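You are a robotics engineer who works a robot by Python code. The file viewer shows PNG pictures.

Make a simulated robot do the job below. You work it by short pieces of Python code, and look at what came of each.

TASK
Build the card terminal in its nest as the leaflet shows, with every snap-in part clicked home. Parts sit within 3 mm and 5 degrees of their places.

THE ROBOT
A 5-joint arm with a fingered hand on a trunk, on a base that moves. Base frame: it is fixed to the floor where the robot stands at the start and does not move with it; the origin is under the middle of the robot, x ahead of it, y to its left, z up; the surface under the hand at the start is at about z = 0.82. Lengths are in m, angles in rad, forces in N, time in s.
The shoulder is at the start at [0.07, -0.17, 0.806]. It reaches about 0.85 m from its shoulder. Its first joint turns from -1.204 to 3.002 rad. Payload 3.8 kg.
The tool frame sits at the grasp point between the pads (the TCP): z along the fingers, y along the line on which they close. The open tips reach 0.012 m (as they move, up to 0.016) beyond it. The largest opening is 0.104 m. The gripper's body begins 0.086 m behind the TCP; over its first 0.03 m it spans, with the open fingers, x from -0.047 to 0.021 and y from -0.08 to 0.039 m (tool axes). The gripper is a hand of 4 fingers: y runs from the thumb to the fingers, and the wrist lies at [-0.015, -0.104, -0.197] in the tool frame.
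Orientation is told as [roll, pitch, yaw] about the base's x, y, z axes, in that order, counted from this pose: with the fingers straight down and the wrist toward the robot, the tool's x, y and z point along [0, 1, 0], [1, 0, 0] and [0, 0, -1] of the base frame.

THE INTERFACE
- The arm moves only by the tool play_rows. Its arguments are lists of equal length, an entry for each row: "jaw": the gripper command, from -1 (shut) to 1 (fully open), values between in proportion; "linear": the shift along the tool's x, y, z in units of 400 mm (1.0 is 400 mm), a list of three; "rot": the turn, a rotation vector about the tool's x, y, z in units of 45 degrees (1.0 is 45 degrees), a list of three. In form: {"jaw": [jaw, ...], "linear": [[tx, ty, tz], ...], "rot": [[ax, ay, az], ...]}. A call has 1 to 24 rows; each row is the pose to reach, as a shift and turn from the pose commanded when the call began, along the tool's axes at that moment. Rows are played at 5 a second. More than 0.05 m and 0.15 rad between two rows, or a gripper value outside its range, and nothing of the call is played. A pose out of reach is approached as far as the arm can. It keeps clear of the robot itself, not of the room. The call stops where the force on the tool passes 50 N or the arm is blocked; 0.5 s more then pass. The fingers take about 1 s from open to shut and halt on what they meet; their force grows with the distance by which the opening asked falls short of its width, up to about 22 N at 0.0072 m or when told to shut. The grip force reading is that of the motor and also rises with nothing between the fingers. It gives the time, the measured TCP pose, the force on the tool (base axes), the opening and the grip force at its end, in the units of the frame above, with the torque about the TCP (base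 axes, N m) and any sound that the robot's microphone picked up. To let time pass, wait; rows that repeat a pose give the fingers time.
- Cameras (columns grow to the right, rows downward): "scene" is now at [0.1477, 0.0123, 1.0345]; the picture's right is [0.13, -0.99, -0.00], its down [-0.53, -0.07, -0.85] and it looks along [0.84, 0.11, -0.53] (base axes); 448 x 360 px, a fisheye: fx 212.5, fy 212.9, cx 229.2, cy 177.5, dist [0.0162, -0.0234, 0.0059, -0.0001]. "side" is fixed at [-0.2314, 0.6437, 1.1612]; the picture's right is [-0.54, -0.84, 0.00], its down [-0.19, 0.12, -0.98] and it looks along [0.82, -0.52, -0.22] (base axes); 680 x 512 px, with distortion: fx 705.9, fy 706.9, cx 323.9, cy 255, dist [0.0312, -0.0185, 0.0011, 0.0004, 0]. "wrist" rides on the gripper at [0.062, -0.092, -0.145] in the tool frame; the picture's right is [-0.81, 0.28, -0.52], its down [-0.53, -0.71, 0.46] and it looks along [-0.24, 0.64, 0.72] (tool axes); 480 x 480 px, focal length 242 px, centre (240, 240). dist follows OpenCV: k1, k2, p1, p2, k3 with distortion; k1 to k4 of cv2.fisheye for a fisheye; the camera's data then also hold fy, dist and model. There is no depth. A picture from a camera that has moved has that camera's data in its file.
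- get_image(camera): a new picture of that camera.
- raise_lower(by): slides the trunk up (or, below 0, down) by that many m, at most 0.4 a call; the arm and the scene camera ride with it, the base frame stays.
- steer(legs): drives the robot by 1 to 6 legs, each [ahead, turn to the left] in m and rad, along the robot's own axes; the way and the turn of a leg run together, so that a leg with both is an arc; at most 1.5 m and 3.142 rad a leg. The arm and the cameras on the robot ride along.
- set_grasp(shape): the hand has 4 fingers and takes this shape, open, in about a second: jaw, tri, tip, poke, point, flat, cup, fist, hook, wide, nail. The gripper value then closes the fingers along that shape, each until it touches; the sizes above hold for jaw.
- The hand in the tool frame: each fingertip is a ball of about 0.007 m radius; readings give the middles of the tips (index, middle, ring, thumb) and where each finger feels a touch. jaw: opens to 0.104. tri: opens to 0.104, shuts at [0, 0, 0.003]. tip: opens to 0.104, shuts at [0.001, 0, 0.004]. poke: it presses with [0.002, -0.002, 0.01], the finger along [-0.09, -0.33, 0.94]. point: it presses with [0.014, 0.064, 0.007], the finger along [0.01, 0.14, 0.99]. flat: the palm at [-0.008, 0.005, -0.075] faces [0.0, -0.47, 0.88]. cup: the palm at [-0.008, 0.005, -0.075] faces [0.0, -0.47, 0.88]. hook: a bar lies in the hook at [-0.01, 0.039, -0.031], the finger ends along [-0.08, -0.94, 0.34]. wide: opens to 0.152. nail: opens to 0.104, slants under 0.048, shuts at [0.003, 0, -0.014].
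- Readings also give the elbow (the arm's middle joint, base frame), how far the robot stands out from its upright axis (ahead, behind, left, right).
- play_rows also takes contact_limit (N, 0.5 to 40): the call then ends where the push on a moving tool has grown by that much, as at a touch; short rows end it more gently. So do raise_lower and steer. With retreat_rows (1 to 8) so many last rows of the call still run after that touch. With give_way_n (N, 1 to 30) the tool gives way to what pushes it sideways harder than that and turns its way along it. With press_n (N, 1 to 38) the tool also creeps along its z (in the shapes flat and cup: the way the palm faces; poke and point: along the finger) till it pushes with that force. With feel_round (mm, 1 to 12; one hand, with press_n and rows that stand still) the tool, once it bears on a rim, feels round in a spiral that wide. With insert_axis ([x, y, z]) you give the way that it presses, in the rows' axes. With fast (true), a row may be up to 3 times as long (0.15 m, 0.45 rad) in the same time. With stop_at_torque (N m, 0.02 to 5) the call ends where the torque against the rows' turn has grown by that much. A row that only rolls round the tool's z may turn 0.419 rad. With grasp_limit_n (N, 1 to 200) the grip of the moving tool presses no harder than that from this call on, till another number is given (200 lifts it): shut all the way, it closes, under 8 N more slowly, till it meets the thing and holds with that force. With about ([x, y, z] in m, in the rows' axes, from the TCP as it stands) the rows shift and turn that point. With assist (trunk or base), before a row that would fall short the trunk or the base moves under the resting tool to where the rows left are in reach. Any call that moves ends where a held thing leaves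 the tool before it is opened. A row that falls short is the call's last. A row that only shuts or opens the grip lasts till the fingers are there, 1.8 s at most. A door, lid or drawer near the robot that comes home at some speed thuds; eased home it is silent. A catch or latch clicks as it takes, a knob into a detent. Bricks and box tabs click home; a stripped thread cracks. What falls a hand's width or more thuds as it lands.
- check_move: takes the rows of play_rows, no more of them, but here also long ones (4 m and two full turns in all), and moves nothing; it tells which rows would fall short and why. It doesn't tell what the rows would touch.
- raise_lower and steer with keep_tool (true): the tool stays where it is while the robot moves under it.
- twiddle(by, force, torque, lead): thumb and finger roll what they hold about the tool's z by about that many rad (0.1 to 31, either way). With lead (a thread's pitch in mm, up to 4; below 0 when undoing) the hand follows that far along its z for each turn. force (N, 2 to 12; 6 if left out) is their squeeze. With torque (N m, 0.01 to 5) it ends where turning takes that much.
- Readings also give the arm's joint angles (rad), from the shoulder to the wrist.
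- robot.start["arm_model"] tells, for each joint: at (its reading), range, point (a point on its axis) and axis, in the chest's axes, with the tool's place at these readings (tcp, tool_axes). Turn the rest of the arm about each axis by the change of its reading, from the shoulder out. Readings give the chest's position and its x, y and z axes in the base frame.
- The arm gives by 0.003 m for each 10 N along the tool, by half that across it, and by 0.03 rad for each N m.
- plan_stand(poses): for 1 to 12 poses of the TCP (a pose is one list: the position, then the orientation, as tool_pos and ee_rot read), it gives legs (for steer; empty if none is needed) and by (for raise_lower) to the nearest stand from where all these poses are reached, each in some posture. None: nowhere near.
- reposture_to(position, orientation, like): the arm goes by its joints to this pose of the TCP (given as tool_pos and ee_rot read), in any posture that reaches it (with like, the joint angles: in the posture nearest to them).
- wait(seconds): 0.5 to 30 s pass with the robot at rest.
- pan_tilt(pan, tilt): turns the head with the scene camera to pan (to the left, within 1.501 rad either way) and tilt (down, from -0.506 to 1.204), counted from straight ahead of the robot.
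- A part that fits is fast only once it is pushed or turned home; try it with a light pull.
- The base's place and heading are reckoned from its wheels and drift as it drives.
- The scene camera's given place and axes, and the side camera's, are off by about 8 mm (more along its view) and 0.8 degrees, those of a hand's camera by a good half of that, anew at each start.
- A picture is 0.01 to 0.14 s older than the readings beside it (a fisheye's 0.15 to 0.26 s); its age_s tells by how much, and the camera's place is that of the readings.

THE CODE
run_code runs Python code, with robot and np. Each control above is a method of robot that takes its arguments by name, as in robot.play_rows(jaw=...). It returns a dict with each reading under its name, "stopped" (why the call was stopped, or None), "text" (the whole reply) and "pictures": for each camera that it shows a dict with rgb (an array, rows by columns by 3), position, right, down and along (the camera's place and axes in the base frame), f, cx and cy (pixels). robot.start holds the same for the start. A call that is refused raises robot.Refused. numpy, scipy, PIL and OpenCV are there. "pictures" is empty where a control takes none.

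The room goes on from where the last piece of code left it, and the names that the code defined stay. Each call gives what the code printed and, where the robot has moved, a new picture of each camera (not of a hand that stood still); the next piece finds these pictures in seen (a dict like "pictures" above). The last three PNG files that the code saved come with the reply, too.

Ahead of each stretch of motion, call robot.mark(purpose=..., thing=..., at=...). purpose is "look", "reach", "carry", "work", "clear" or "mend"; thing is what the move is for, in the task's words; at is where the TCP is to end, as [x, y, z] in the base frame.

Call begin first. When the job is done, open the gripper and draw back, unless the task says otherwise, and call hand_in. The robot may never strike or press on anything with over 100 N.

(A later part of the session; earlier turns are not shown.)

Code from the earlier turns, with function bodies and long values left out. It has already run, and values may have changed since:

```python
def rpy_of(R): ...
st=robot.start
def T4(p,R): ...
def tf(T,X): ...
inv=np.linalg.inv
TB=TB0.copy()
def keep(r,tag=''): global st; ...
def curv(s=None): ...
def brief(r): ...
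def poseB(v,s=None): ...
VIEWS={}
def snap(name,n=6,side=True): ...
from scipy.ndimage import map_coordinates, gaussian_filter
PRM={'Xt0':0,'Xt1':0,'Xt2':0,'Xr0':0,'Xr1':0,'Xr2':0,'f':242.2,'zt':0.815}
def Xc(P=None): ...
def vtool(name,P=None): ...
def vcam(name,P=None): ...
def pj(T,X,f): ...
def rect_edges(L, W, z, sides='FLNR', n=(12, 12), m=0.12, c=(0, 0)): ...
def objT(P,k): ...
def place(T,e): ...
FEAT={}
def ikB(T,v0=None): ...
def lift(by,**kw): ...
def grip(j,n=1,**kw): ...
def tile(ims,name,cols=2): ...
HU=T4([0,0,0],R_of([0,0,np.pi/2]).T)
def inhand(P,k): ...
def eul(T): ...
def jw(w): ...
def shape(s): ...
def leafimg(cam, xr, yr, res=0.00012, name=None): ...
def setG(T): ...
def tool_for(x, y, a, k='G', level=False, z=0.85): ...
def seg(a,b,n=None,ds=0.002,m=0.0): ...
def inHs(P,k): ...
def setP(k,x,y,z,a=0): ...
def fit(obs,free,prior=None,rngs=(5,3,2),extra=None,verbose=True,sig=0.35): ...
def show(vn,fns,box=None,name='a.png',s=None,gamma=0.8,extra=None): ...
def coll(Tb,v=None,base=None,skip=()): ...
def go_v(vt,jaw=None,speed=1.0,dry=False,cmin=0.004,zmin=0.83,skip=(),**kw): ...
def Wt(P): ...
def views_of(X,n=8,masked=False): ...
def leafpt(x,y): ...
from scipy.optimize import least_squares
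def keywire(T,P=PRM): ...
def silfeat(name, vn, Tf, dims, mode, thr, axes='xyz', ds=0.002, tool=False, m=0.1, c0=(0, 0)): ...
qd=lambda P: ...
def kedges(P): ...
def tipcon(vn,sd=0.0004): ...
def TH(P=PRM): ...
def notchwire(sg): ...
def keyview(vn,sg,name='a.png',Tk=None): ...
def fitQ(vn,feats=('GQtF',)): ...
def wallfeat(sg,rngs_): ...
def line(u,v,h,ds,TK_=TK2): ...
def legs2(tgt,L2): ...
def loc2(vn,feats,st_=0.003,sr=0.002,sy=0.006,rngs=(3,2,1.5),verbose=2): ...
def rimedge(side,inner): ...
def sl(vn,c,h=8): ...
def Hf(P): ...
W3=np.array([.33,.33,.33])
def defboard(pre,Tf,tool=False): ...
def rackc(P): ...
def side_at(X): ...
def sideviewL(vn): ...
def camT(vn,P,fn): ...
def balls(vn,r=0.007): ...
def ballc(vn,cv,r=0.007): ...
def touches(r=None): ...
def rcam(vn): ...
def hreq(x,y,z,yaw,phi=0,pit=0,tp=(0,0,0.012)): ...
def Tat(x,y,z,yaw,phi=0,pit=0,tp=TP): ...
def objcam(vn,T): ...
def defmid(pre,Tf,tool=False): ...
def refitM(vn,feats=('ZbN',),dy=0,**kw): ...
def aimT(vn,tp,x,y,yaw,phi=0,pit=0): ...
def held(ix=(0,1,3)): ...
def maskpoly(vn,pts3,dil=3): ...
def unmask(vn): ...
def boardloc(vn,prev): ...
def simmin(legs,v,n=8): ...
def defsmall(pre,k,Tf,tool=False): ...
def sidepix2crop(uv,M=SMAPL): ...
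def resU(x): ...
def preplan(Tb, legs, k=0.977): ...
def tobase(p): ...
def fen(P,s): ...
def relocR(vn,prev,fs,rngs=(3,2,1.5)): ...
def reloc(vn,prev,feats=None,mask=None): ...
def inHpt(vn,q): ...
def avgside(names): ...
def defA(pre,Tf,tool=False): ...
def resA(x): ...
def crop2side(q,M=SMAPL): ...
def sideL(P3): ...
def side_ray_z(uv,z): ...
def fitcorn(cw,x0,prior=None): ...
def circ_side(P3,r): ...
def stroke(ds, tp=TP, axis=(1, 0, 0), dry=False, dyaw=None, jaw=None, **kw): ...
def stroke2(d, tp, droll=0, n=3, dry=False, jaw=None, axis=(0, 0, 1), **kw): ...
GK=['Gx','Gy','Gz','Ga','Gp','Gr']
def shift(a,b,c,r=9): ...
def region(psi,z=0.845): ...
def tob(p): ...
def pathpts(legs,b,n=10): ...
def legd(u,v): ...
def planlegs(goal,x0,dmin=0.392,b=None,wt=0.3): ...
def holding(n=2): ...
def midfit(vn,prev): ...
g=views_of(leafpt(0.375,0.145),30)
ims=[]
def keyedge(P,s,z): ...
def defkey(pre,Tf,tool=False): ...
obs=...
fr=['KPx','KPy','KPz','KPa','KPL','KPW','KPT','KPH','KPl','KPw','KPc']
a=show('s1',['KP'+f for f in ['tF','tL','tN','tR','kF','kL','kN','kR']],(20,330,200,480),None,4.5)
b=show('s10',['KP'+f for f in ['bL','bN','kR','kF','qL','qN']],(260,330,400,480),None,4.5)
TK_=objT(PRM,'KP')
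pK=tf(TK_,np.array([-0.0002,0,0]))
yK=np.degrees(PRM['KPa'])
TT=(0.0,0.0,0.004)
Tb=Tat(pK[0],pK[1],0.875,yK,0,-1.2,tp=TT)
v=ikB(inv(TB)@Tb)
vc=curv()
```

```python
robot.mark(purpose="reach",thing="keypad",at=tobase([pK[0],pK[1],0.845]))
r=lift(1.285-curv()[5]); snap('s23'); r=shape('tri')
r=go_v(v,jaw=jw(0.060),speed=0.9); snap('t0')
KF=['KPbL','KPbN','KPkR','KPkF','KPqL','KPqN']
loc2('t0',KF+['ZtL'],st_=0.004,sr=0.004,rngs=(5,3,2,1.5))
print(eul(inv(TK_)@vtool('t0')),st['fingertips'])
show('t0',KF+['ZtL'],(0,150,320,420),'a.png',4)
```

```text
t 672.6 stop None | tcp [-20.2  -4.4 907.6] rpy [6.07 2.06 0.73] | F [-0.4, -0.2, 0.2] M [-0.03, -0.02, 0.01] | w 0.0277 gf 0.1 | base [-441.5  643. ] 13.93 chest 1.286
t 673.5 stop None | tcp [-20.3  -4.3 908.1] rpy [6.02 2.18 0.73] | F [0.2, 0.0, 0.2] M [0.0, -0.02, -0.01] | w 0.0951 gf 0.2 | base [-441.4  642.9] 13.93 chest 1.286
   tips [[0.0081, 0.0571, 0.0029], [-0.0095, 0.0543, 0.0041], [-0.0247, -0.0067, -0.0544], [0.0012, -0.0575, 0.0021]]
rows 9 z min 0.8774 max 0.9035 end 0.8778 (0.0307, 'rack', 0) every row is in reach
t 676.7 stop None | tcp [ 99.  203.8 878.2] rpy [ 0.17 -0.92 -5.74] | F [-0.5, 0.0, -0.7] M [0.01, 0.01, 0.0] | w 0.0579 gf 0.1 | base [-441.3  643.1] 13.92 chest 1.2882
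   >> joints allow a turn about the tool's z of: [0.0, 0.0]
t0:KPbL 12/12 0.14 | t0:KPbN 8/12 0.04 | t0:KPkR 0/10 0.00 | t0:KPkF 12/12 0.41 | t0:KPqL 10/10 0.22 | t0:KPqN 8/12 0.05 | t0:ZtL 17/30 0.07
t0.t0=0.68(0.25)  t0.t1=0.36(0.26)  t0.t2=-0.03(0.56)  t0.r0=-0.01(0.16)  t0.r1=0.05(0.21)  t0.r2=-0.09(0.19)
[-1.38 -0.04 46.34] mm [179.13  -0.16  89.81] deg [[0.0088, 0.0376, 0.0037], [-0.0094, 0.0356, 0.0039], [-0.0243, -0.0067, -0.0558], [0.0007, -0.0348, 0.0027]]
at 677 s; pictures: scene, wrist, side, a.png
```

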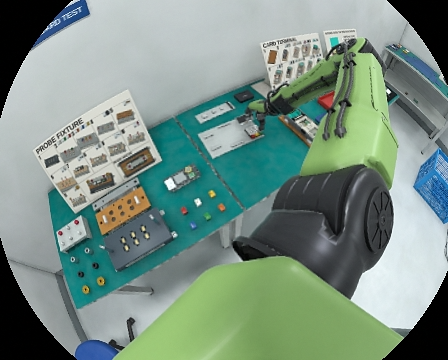

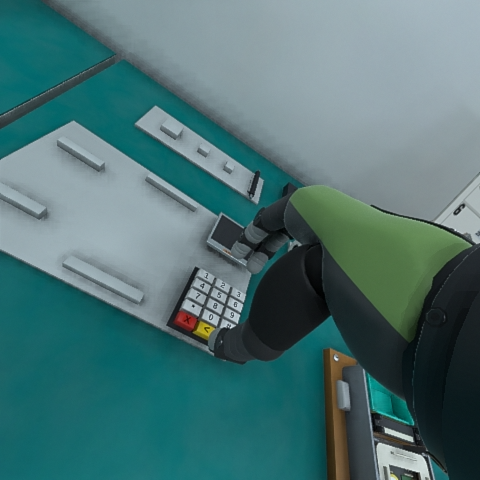

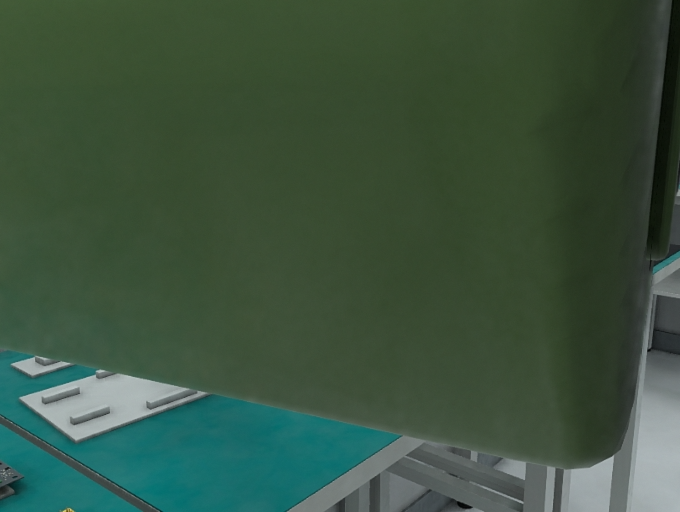

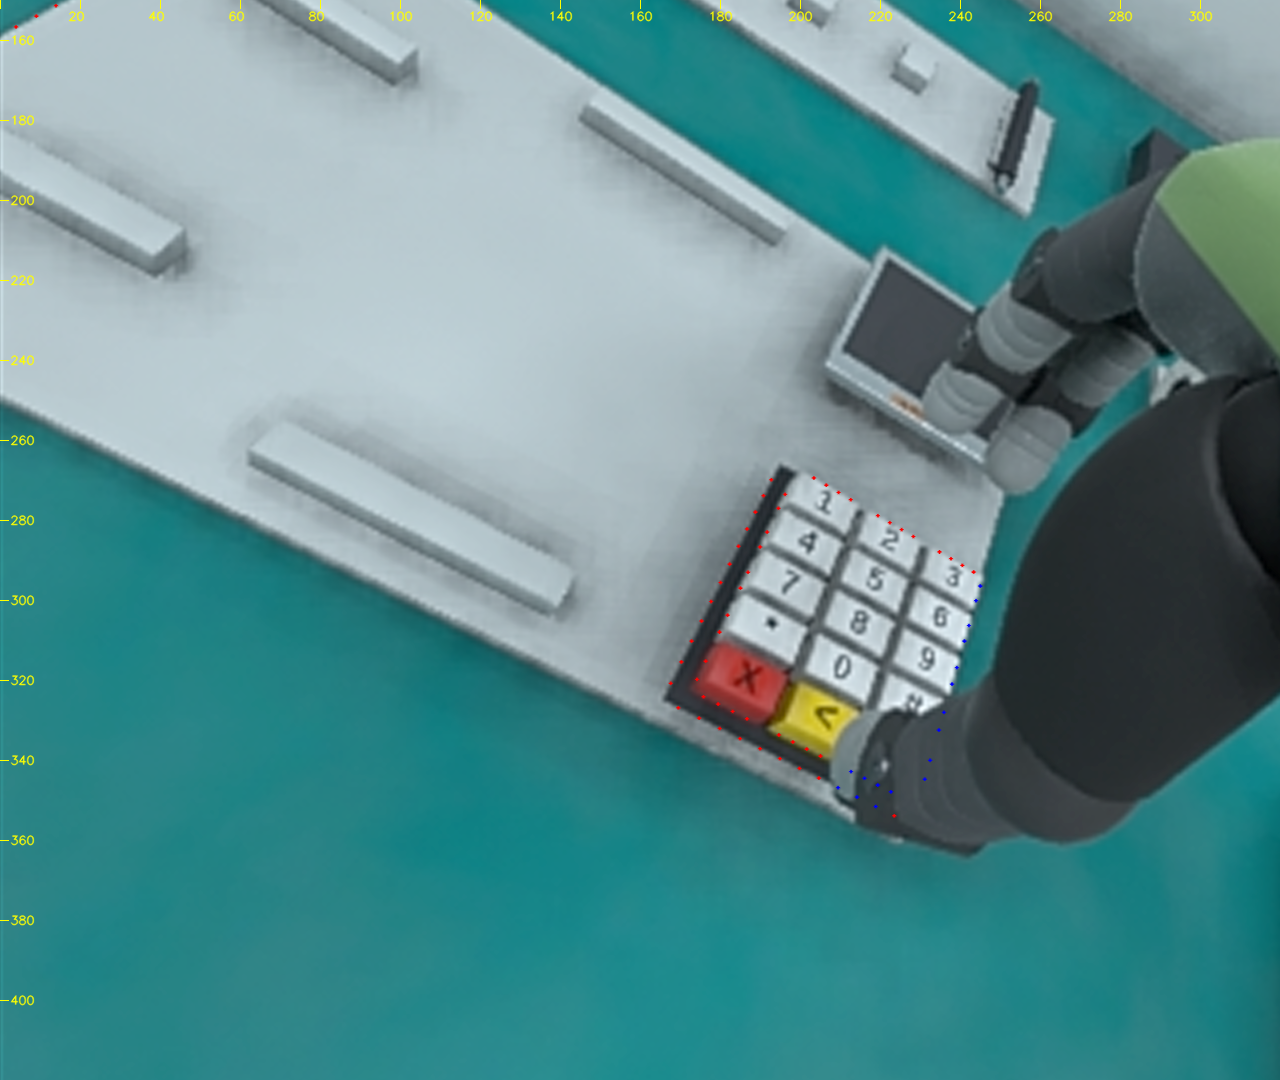

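```python
r=lift(-0.0339,contact_limit=1.8); print(touches()); snap('t1')
relocR('t1','t0',KF+['ZtL'])
print(eul(inv(TK_)@vtool('t1')),st['fingertips'])
show('t1',KF,(170,220,320,380),'a.png',6)
```

```text
t 679.4 stop None | tcp [100.2 202.6 845. ] rpy [ 0.17 -0.92 -5.74] | F [-0.3, -1.0, 0.3] M [-0.03, -0.02, 0.0] | w 0.0595 gf 0.0 | base [-441.2  643. ] 13.91 chest 1.2546
[None, None, None, None]
t1:KPbL 12/12 0.16 | t1:KPbN 6/12 0.07 | t1:KPkR 0/10 0.00 | t1:KPkF 8/12 0.17 | t1:KPqL 10/10 0.23 | t1:KPqN 6/12 0.09 | t1:ZtL 15/30 0.04
t1.t0=0.00(0.22)  t1.t1=1.22(0.14)  t1.t2=-0.02(0.39)  t1.r0=0.01(0.10)  t1.r1=0.05(0.11)  t1.r2=-0.08(0.18)
[-0.82 -0.33 13.16] mm [179.13  -0.18  89.83] deg [[0.0092, 0.036, 0.0037], [-0.0086, 0.037, 0.0029], [-0.025, -0.0063, -0.0554], [-0.0003, -0.0386, 0.0028]]
at 679 s; pictures: scene, wrist, side, a.png
```

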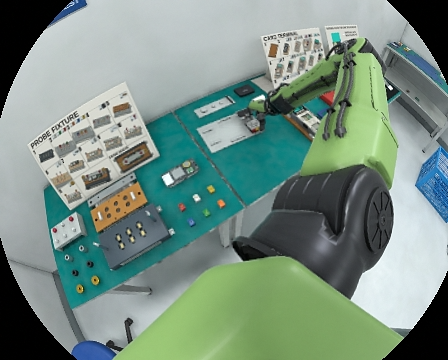

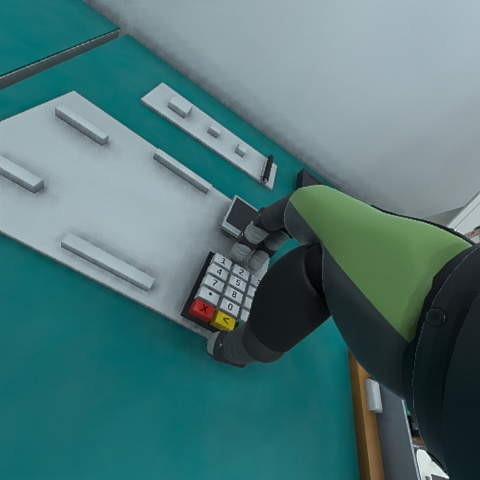

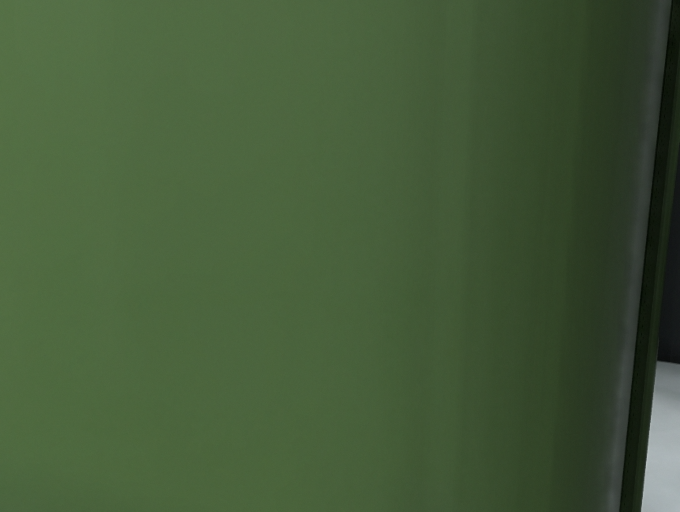

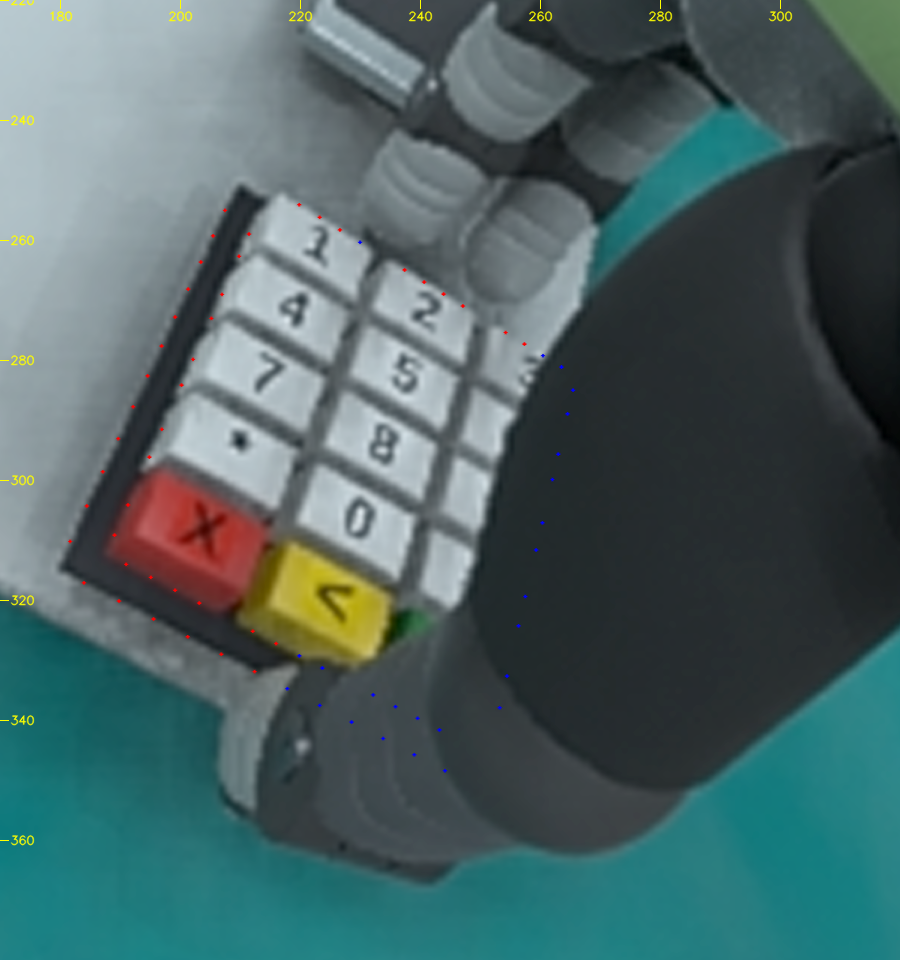

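```python
r=lift(-0.002); snap('t2'); relocR('t2','t1',KF+['ZtL']); print(eul(inv(TK_)@vtool('t2')))
r=grip(-1,3,grasp_limit_n=4.5); print(touches()); snap('t3')
defkey('GK',lambda P: inhand(P,'G'),tool=True)
GKF=['GKbL','GKbN','GKkF','GKqL','GKqN']
setG(inv(HU)@inv(vtool('t2'))@TK_); g0={k:PRM[k] for k in GK}
gp={'Gz':(g0['Gz'],0.001),'Gp':(g0['Gp'],0.02),'Gr':(g0['Gr'],0.02)}
fit([('t2',f) for f in GKF],GK,gp,rngs=(3,2,1.5)); fit([('t3',f) for f in GKF],GK,gp,rngs=(3,2,1.5))
show('t3',GKF,(170,220,320,380),'a.png',6)
```

```text
t 679.9 stop None | tcp [ 99.  203.4 841.9] rpy [ 0.17 -0.92 -5.74] | F [-0.3, 0.0, -0.9] M [0.03, 0.02, 0.01] | w 0.0595 gf 0.1 | base [-441.1  643.1] 13.91 chest 1.2512
t2:KPbL 12/12 0.16 | t2:KPbN 6/12 0.11 | t2:KPkR 0/10 0.00 | t2:KPkF 5/12 0.28 | t2:KPqL 10/10 0.25 | t2:KPqN 6/12 0.10 | t2:ZtL 15/30 0.05
t2.t0=0.01(0.22)  t2.t1=0.59(0.14)  t2.t2=1.18(0.40)  t2.r0=0.02(0.11)  t2.r1=0.05(0.11)  t2.r2=-0.06(0.18)
[-1.95 -0.31 11.25] mm [179.14  -0.18  89.84] deg
t 681.2 stop None | tcp [ 99.2 204.2 843.1] rpy [ 0.06 -0.92 -5.74] | F [0.9, -0.3, 4.5] M [-0.02, -0.04, 0.03] | w 0.0482 gf 4.3 | base [-441.2  643. ] 13.92 chest 1.252
   >> mean force: [-0.05, -0.14, 1.85]
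   >> touch: [[0.0078, 0.0279, 0.0083], [-0.0087, 0.028, 0.0098], -, [0.0006, -0.0292, 0.0076]]
   >> joints allow a turn about the tool's z of: [0.0, 0.0]
   tips [[0.0078, 0.0321, 0.0043], [-0.0085, 0.0304, 0.0045], [-0.0247, -0.007, -0.0621], [-0.0006, -0.0332, 0.0029]]
[[0.0078, 0.0279, 0.0083], [-0.0087, 0.028, 0.0098], None, [0.0006, -0.0292, 0.0076]]
t2:GKbL 12/12 0.17 | t2:GKbN 6/12 0.10 | t2:GKkF 5/12 0.27 | t2:GKqL 10/10 0.25 | t2:GKqN 6/12 0.10
Gx=-0.30(0.22)  Gy=1.75(0.47)  Gz=-11.22(0.82)  Ga=90.14(0.39)  Gp=0.77(0.83)  Gr=-0.08(0.92)
t3:GKbL 12/12 0.18 | t3:GKbN 6/12 0.11 | t3:GKkF 2/12 0.08 | t3:GKqL 10/10 0.30 | t3:GKqN 5/12 0.19
Gx=0.37(0.22)  Gy=0.67(0.45)  Gz=-11.51(0.85)  Ga=90.04(0.38)  Gp=1.11(0.89)  Gr=-0.32(0.92)
at 681 s; pictures: scene, wrist, side, a.png
```

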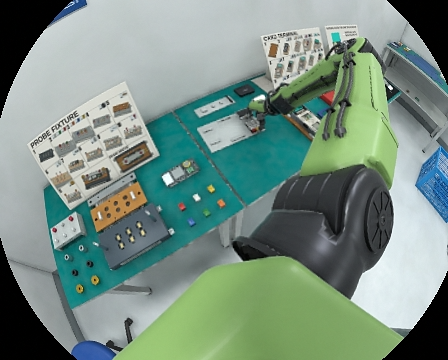

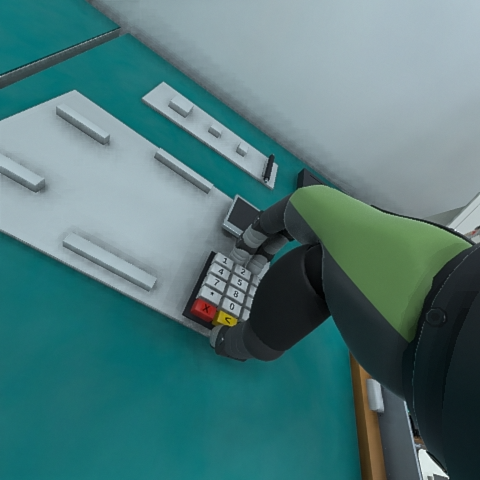

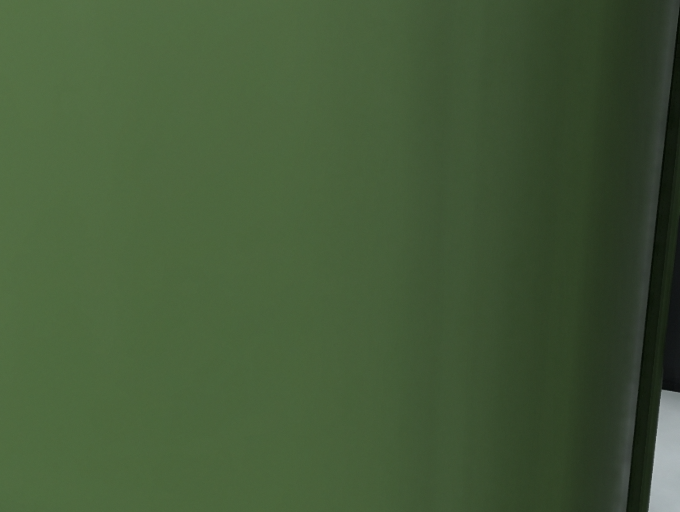

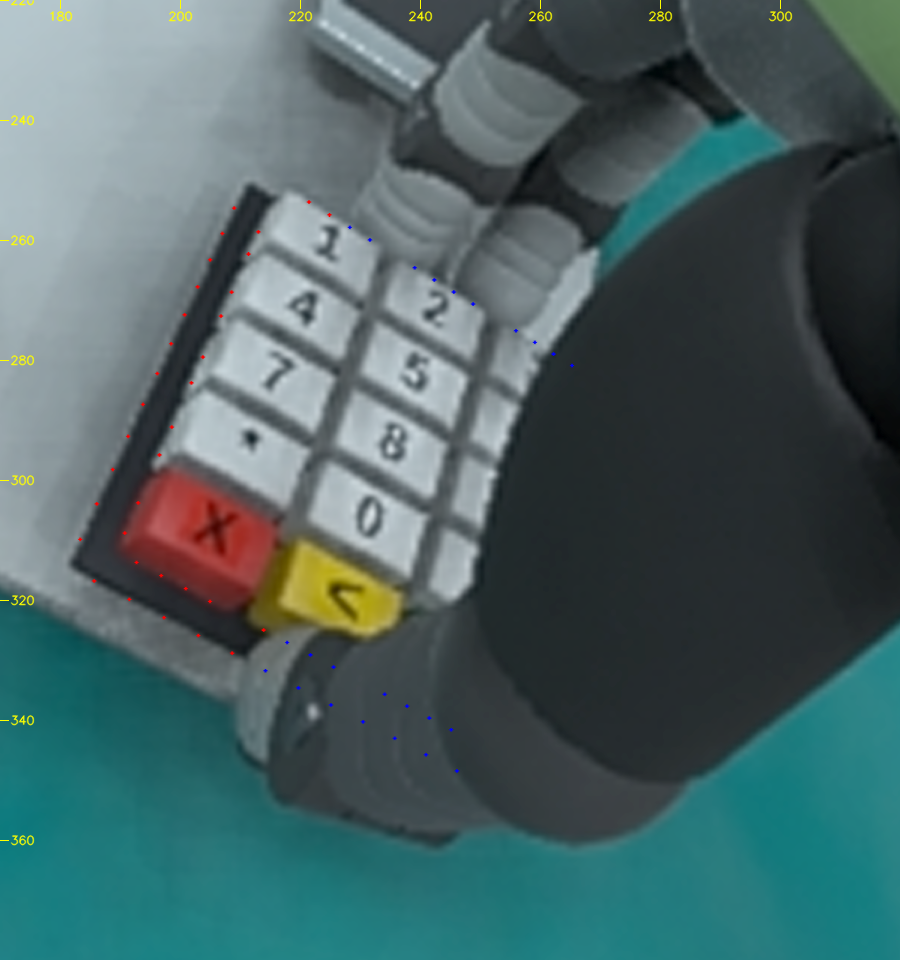

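```python
r=lift(0.002); print(touches(),st['fingertips'])
r=keep(robot.wait(seconds=0.5),'wait'); brief(r); print(st['fingertips']); snap('t4')
fit([('t4',f) for f in GKF],GK,gp,rngs=(3,2,1.5))
```

```text
t 681.7 stop None | tcp [ 99.6 203.6 844. ] rpy [ 0.23 -1.2  -5.63] | F [-0.3, 0.5, 4.0] M [-0.01, -0.02, -0.02] | w 0.0475 gf 4.5 | base [-441.3  642.9] 13.92 chest 1.2519
   >> touch: [[0.0088, 0.0246, 0.0048], [-0.0084, 0.0282, 0.0085], -, [-0.0006, -0.0279, 0.0054]]
[[0.0088, 0.0246, 0.0048], [-0.0084, 0.0282, 0.0085], None, [-0.0006, -0.0279, 0.0054]] [[0.0085, 0.0305, 0.0039], [-0.0095, 0.0305, 0.0036], [-0.0251, -0.0048, -0.0632], [0.0004, -0.0321, 0.0023]]
t 682.2 stop None | tcp [ 99.5 203.7 844. ] rpy [ 0.23 -1.2  -5.63] | F [-1.0, 0.0, 3.6] M [-0.02, -0.04, 0.0] | w 0.0475 gf 4.3 | base [-441.5  642.8] 13.93 chest 1.2519
   >> mean force: [-0.6, -0.11, 3.35]
   >> touch: [[0.0096, 0.025, 0.0042], [-0.0081, 0.0275, 0.0101], -, [-0.0001, -0.0276, 0.0057]]
[[0.0085, 0.0305, 0.0039], [-0.0095, 0.0305, 0.0036], [-0.0251, -0.0048, -0.0632], [0.0004, -0.0321, 0.0023]]
t4:GKbL 12/12 0.17 | t4:GKbN 6/12 0.09 | t4:GKkF 2/12 0.13 | t4:GKqL 10/10 0.28 | t4:GKqN 4/12 0.05
Gx=-0.00(0.22)  Gy=0.24(0.45)  Gz=-11.62(0.86)  Ga=90.31(0.38)  Gp=1.15(0.90)  Gr=-0.45(0.93)
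at 682 s; pictures: scene, wrist, side
```

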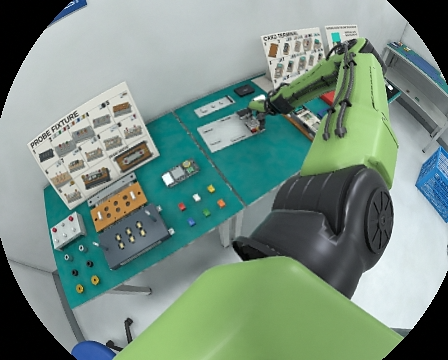

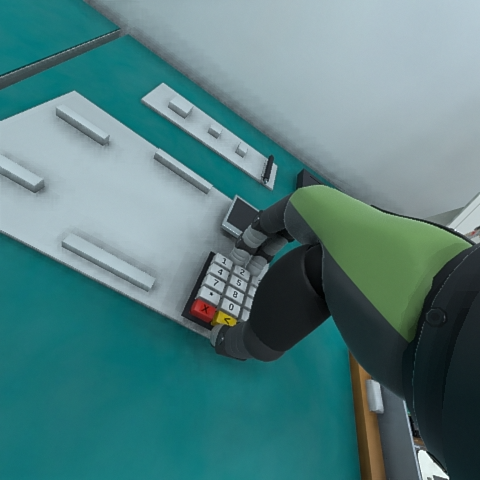

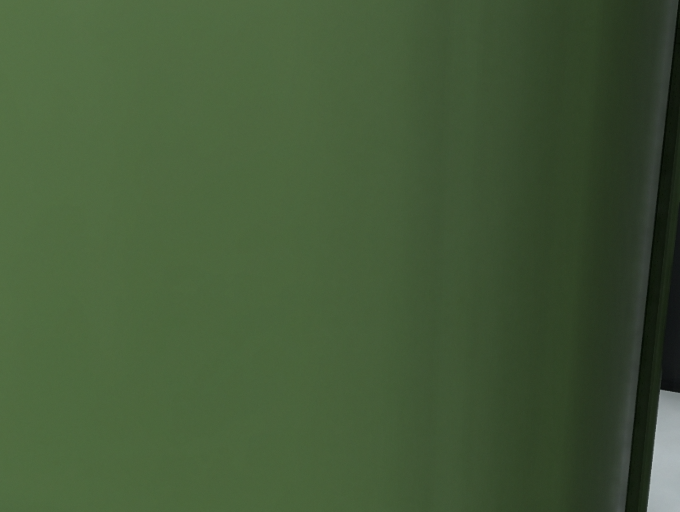

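```python
r=lift(0.002); print(touches(),st['fingertips']); snap('t5')
fit([('t5',f) for f in GKF],GK,gp,rngs=(3,2,1.5))
relocR('t5','t2',['ZtL','ZtF']); print(eul(vtool('t5')@inhand(PRM,'G')))
```

```text
t 682.9 stop None | tcp [ 98.9 204.8 845.8] rpy [ 0.29 -1.03 -5.68] | F [0.7, 0.6, -0.3] M [0.0, -0.01, 0.01] | w 0.0473 gf 4.6 | base [-441.5  642.8] 13.94 chest 1.2558
   >> touch: [[0.0089, 0.026, 0.0034], [-0.0065, 0.028, 0.0104], -, [-0.0005, -0.0271, 0.0043]]
[[0.0089, 0.026, 0.0034], [-0.0065, 0.028, 0.0104], None, [-0.0005, -0.0271, 0.0043]] [[0.0085, 0.0305, 0.0039], [-0.0095, 0.0305, 0.0036], [-0.0251, -0.0048, -0.0632], [0.0004, -0.0321, 0.0023]]
t5:GKbL 12/12 0.19 | t5:GKbN 6/12 0.12 | t5:GKkF 2/12 0.10 | t5:GKqL 10/10 0.26 | t5:GKqN 4/12 0.14
Gx=0.26(0.22)  Gy=0.37(0.45)  Gz=-11.55(0.85)  Ga=90.58(0.38)  Gp=1.12(0.90)  Gr=-0.22(0.93)
t5:ZtL 16/30 0.06 | t5:ZtF 23/30 0.54
t5.t0=-0.39(1.47)  t5.t1=-0.52(0.91)  t5.t2=-0.09(1.17)  t5.r0=0.02(0.11)  t5.r1=0.07(0.11)  t5.r2=-0.22(0.17)
[ 99.09 204.01 834.18] mm [ 0.07  0.15 -5.32] deg
at 683 s; pictures: scene, wrist, side
```

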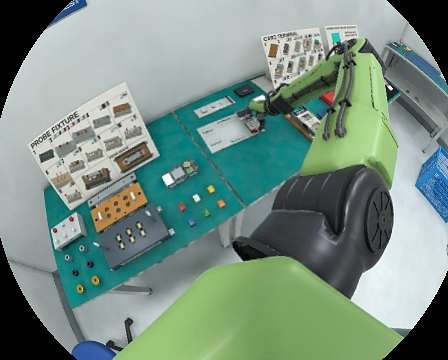

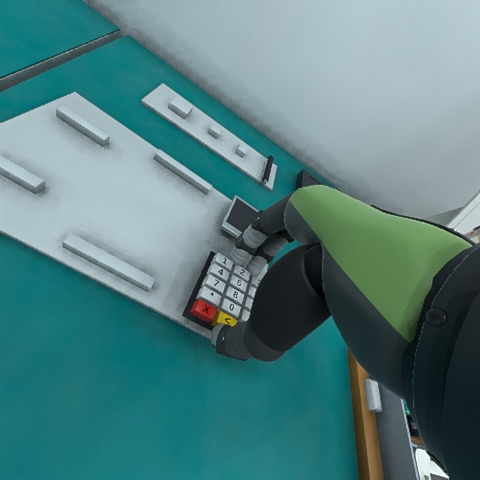

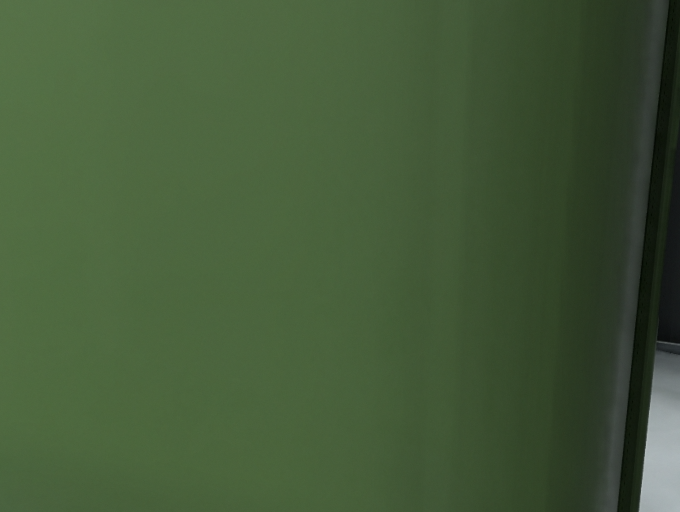

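```python
r=keep(robot.wait(seconds=1.5),'wait'); brief(r); snap('t6')
fit([('t6',f) for f in GKF],GK,gp,rngs=(3,2,1.5))
a=VIEWS['t5']['rgb'].astype(np.float32); b=VIEWS['t6']['rgb'].astype(np.float32)
for c in [(207,307),(222,262),(227,318),(238,285),(215,285)]: print(c,shift(a,b,c,8))
PLK=inHs(PRM,'F1')@T4([-0.0285,0,0],np.eye(3)); print(eul(PLK))
Tb=tool_for(PLK[0,3],PLK[1,3],np.degrees(np.arctan2(PLK[1,0],PLK[0,0])),z=0.872,level=False)
v=ikB(inv(TB)@Tb); print(v.round(3),curv().round(3)); vc=curv()
for s in np.linspace(0,1,6):
    vv=vc+(v-vc)*s; vv[5]=v[5]; T_=TB@poseB(vv); print(eul(T_@inhand(PRM,'G')))
```

```text
t 684.4 stop None | tcp [ 99.3 204.8 846. ] rpy [ 0.29 -1.03 -5.68] | F [-0.7, 0.6, -0.5] M [0.0, 0.01, 0.01] | w 0.0462 gf 4.3 | base [-441.5  642.7] 13.94 chest 1.2558
   >> mean force: [0.05, 0.09, -0.21]
   >> touch: [[0.0095, 0.0265, 0.0052], [-0.0053, 0.0286, 0.0107], -, [-0.0005, -0.027, 0.0048]]
t6:GKbL 12/12 0.17 | t6:GKbN 5/12 0.09 | t6:GKkF 2/12 0.09 | t6:GKqL 10/10 0.26 | t6:GKqN 4/12 0.05
Gx=-0.05(0.23)  Gy=0.40(0.49)  Gz=-11.63(0.85)  Ga=90.69(0.43)  Gp=1.07(0.93)  Gr=-0.54(1.05)
(207, 307) (array([-0.62,  0.07], dtype=float32), 0.99)
(222, 262) (array([-0.35,  0.04], dtype=float32), 0.91)
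(227, 318) (array([-0.34, -0.31], dtype=float32), 0.82)
(238, 285) (array([-0.3 , -0.22], dtype=float32), 0.94)
(215, 285) (array([-0.7 , -0.16], dtype=float32), 0.98)
[-56.6   -0.34 853.3 ] mm [0.02 0.13 0.03] deg
[-0.906  1.351  0.85   0.564  1.553  1.33 ] [-0.983  1.794  1.552 -0.192  2.075  1.256]
[ 99.81 204.14 909.27] mm [-0.34  0.07 -5.  ] deg
[ 86.16 155.89 903.03] mm [-0.58  0.45 -4.13] deg
[ 63.21 109.61 896.31] mm [-0.7   0.75 -3.19] deg
[ 31.26  67.05 888.9 ] mm [-0.73  0.97 -2.18] deg
[ -9.01  29.89 880.75] mm [-0.67  1.08 -1.1 ] deg
[-56.6   -0.34 872.  ] mm [-0.54  1.07  0.03] deg
at 684 s; pictures: scene, wrist, side
```

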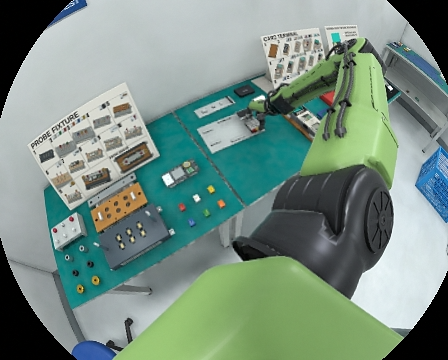

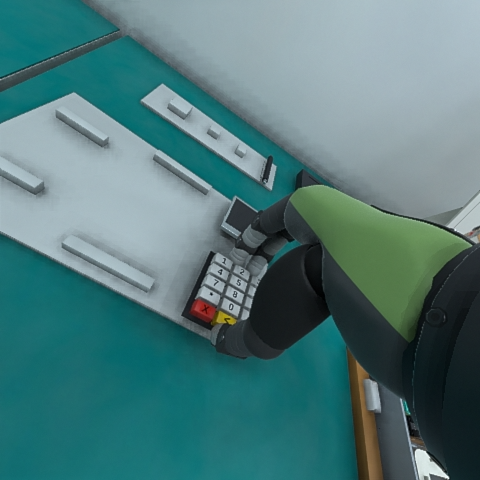

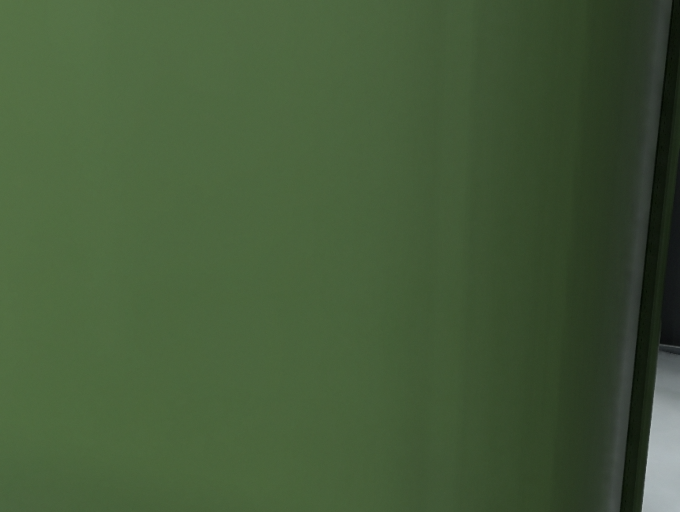

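```python
r=keep(robot.wait(seconds=1.5),'wait'); brief(r); snap('t7'); print(st['fingertips'])
fit([('t7',f) for f in GKF],GK,gp,rngs=(3,2,1.5))
a=VIEWS['t6']['rgb'].astype(np.float32); b=VIEWS['t7']['rgb'].astype(np.float32)
for c in [(207,307),(222,262),(227,318),(238,285),(215,285)]: print(c,shift(a,b,c,8))
```

```text
t 685.9 stop None | tcp [ 99.2 204.7 846. ] rpy [ 0.29 -1.03 -5.68] | F [0.5, -0.5, 0.8] M [0.03, 0.01, 0.0] | w 0.0462 gf 4.4 | base [-441.5  642.7] 13.94 chest 1.2558
   >> mean force: [0.4, 0.09, 0.0]
   >> touch: [[0.0084, 0.0258, 0.0054], [-0.0053, 0.0293, 0.0112], -, [-0.0004, -0.0273, 0.0046]]
[[0.0085, 0.0305, 0.0039], [-0.0095, 0.0305, 0.0036], [-0.0251, -0.0048, -0.0632], [0.0003, -0.0303, 0.0022]]
t7:GKbL 12/12 0.17 | t7:GKbN 5/12 0.09 | t7:GKkF 2/12 0.09 | t7:GKqL 10/10 0.26 | t7:GKqN 4/12 0.06
Gx=-0.04(0.23)  Gy=0.40(0.49)  Gz=-11.63(0.85)  Ga=90.68(0.43)  Gp=1.07(0.93)  Gr=-0.54(1.05)
(207, 307) (array([-0., -0.], dtype=float32), 1.0)
(222, 262) (array([-0.  , -0.01], dtype=float32), 1.0)
(227, 318) (array([0.02, 0.01], dtype=float32), 1.0)
(238, 285) (array([-0.  , -0.01], dtype=float32), 1.0)
(215, 285) (array([0.01, 0.  ], dtype=float32), 1.0)
at 686 s; pictures: scene, wrist, side
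```

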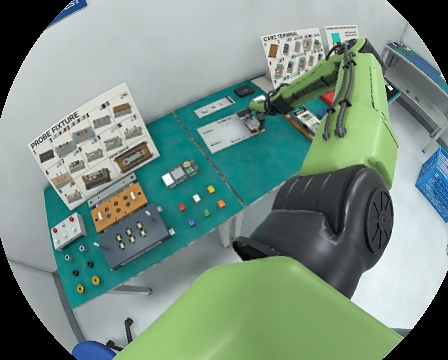

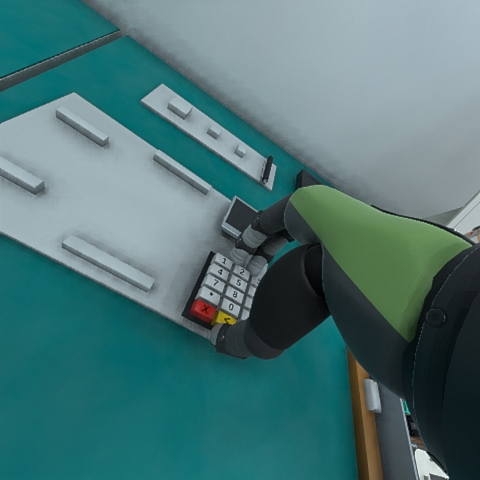

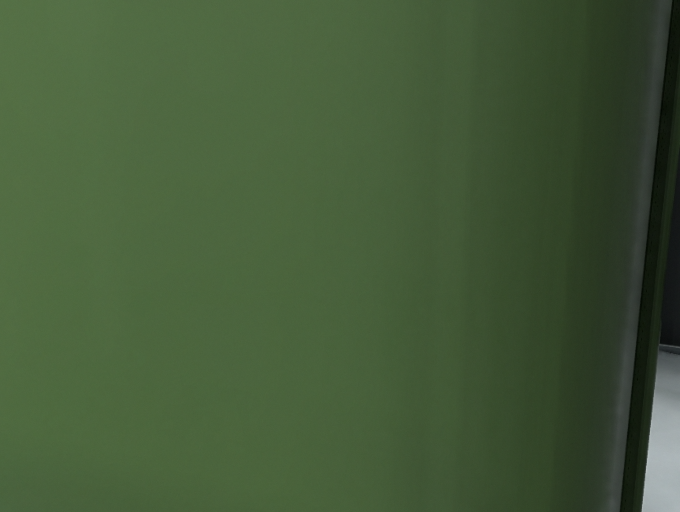

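```python
PRM['Gr']=np.radians(-0.2)
aK=np.degrees(np.arctan2(PLK[1,0],PLK[0,0]))
Tb=tool_for(PLK[0,3],PLK[1,3],aK,z=0.872,level=True); v=ikB(inv(TB)@Tb); print(v.round(3),np.degrees(rpy_of(Tb[:3,:3])))
robot.mark(purpose="carry",thing="keypad",at=tobase([PLK[0,3],PLK[1,3],0.867]))
r=lift(v[5]-curv()[5]); assert holding()
r=go_v(v,speed=0.55); snap('t8'); assert holding()
KM=np.array([(a*0.030,b*0.030,c) for a in (-1,1) for b in (-1,1) for c in (0.009,-0.002)])
HF2=['nN','nL','sNR','sNL','sFL','rLi','rFi','F1tL','F1tN','F1tR','F1fL','F1fF','F1tF','F1nL','F1nN']
def keyfit(vn,prev):
    fit([(vn,f) for f in GKF],GK,gp,rngs=(3,2,1.5))
    maskpoly(vn,tf(vtool(vn)@inhand(PRM,'G'),KM),dil=2)
    relocR(vn,prev,HF2,rngs=(5,3,2,1.5)); unmask(vn); T=vtool(vn)@inhand(PRM,'G'); print('in pocket frame',eul(inv(PLK)@T)); return T
gp={'Gz':(-0.0116,0.0006),'Gp':(np.radians(1.1),0.015),'Gr':(np.radians(-0.3),0.015)}
Tp=keyfit('t8','s15')
show('t8',HF2+GKF,(90,150,330,420),'a.png',4.5)
```

```text
[-0.884  1.332  0.839  0.574  1.534  1.332] [ 0.2128 -1.072  -0.6543]
t 687.4 stop None | tcp [ 98.7 203.6 921.6] rpy [-0.06 -1.03 -5.63] | F [0.3, -0.1, -1.2] M [-0.02, 0.02, -0.04] | w 0.0462 gf 4.2 | base [-441.5  642.6] 13.95 chest 1.3322
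   >> touch: [[0.0084, 0.0258, 0.0056], [-0.0049, 0.0283, 0.0118], -, [0.0009, -0.027, 0.0049]]
rows 15 z min 0.8837 max 0.9211 end 0.8837 (0.0261, 'housing', 0) every row is in reach
t 690.7 stop None | tcp [-56.8  -1.1 884.6] rpy [ 0.29 -0.92 -0.76] | F [-0.2, 0.1, -0.6] M [0.0, 0.02, 0.03] | w 0.0456 gf 4.6 | base [-441.6  642.6] 13.95 chest 1.3314
   >> touch: [[0.0091, 0.0262, 0.0049], [-0.0053, 0.0277, 0.011], -, [-0.0003, -0.0268, 0.0047]]
   >> joints allow a turn about the tool's z of: [0.0, 0.0]
t8:GKbL 11/12 0.67 | t8:GKbN 5/12 0.17 | t8:GKkF 1/12 0.67 | t8:GKqL 10/10 0.22 | t8:GKqN 5/12 0.49
Gx=-0.55(0.20)  Gy=-0.14(0.36)  Gz=-11.73(0.59)  Ga=89.62(0.45)  Gp=1.20(0.83)  Gr=-0.60(0.83)
t8:nN 1/20 1.43 | t8:nL 30/30 0.15 | t8:sNR 10/10 0.35 | t8:sNL 10/10 0.26 | t8:sFL 10/10 0.72 | t8:rLi 33/33 0.44 | t8:rFi 12/18 0.13 | t8:F1tL 22/22 0.31 | t8:F1tN 12/12 0.14 | t8:F1tR 0/22 0.00 | t8:F1fL 7/8 0.06 | t8:F1fF 3/10 0.18 | t8:F1tF 5/12 0.25 | t8:F1nL 0/10 0.00 | t8:F1nN 0/10 0.00
t8.t0=-1.22(0.13)  t8.t1=2.90(0.12)  t8.t2=-0.29(0.31)  t8.r0=0.49(0.10)  t8.r1=0.41(0.09)  t8.r2=-0.15(0.06)
in pocket frame [-1.44  2.82 19.31] mm [ 0.16  0.58 -1.31] deg
at 691 s; pictures: scene, wrist, side, a.png
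```

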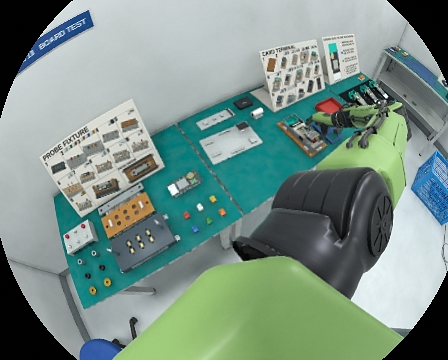

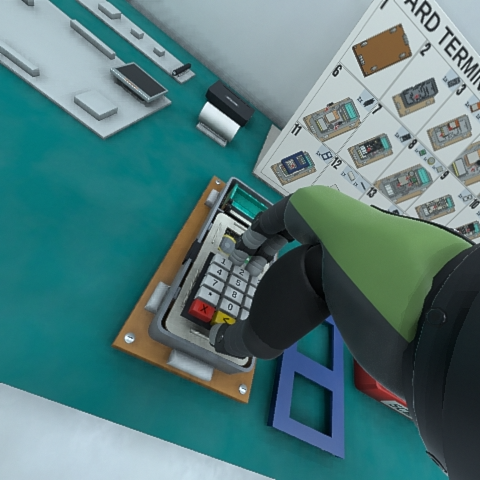

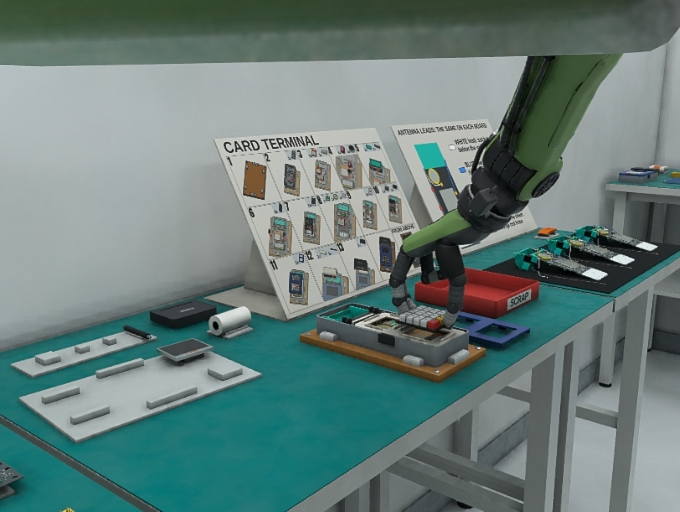

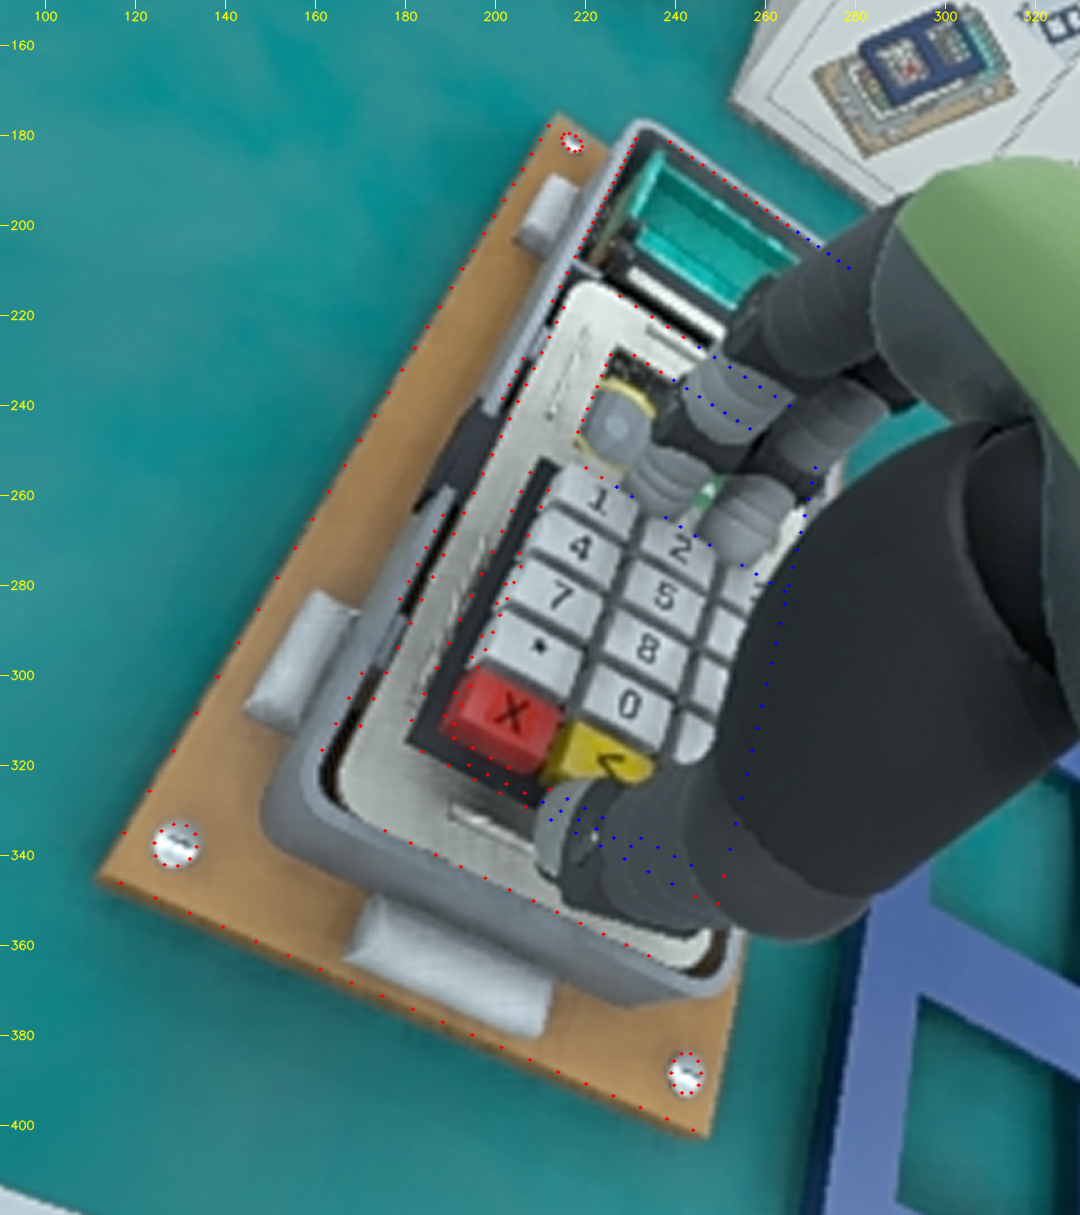

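```python
def texfit(vn,ref,Gref,pts,r=0.004,prior=None,n=15,free=GK):
    # in-hand pose in vn from patches of a reference view where the pose Gref is known (pts in part frame)
    g=np.linspace(-r,r,n); Q=np.array([(p[0]+a,p[1]+b,p[2]) for p in pts for a in g for b in g])
    def smp(v_,P):
        p=VIEWS[v_]
        if 'gl' not in p: p['gl']=gaussian_filter(p['rgb'].astype(np.float32)@np.array([0.33,0.33,0.33],np.float32),0.7)
        uv=pj(Xc(),tf(inhand(P,'G'),Q),PRM['f']); I=map_coordinates(p['gl'],[uv[:,1],uv[:,0]],order=3,mode='nearest').reshape(len(pts),-1)
        I=I-I.mean(1,keepdims=True); return I/(I.std(1,keepdims=True)+3)
    I0=smp(ref,{**PRM,**Gref}); prior=prior or {}
    def res(x):
        P={**PRM,**dict(zip(free,x))}; return np.r_[(smp(vn,P)-I0).ravel()*0.5,[(P[k]-m)/s_ for k,(m,s_) in prior.items()]]
    s=least_squares(res,[Gref[k] for k in free],x_scale=[1e-3 if k[1] in 'xyz' else 0.02 for k in free],diff_step=None,max_nfev=40)
    PRM.update(zip(free,s.x)); print('tex rms %.2f'%np.sqrt(np.mean(s.fun**2)),' '.join('%s=%.2f'%(k,PRM[k]*1000 if k[1] in 'xyz' else np.degrees(PRM[k])) for k in free))
setG(inv(HU)@inv(vtool('t2'))@TK_)
gp={'Gz':(-0.0116,0.0005),'Gp':(np.radians(1.1),0.01),'Gr':(np.radians(-0.3),0.01)}
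# reference: the keypad lying on its pedestal in t2
Gref={k:PRM[k] for k in GK}; print({k:round(v_*1000,2) for k,v_ in Gref.items()})
KPTS=[(0.0106*i-0.0002,y,0.0085) for i,y in [(2,0.0175),(1,0.0175),(0,0.0175),(-1,0.0175),(-2,0.0175),(1,0),(0,0),(-1,0),(2,0)]]+[(-0.028,0.027,0),(-0.0255,0.0245,0.002)]
for vn in ['t3','t5','t7','t8']: texfit(vn,'t2',Gref,KPTS[:9],r=0.0045,prior={k:(m,s_*1.5) for k,(m,s_) in gp.items()})
T=vtool('t8')@inhand(PRM,'G'); print('in pocket frame',eul(inv(PLK)@T))
```

```text
{'Gx': np.float64(-0.28), 'Gy': np.float64(1.78), 'Gz': np.float64(-11.28), 'Ga': np.float64(1573.61), 'Gp': np.float64(15.04), 'Gr': np.float64(-3.16)}
tex rms 0.08 Gx=0.39 Gy=0.72 Gz=-11.74 Ga=90.09 Gp=1.06 Gr=-0.18
tex rms 0.11 Gx=0.23 Gy=0.28 Gz=-12.06 Ga=90.56 Gp=1.27 Gr=0.86
tex rms 0.08 Gx=-0.15 Gy=0.20 Gz=-11.90 Ga=90.52 Gp=1.07 Gr=0.13
tex rms 0.12 Gx=-0.50 Gy=-0.08 Gz=-12.15 Ga=89.92 Gp=1.27 Gr=-0.67
in pocket frame [-1.38  2.77 18.89] mm [ 0.08  0.64 -1.01] deg
at 691 s; pictures: none, as the robot has not moved
```

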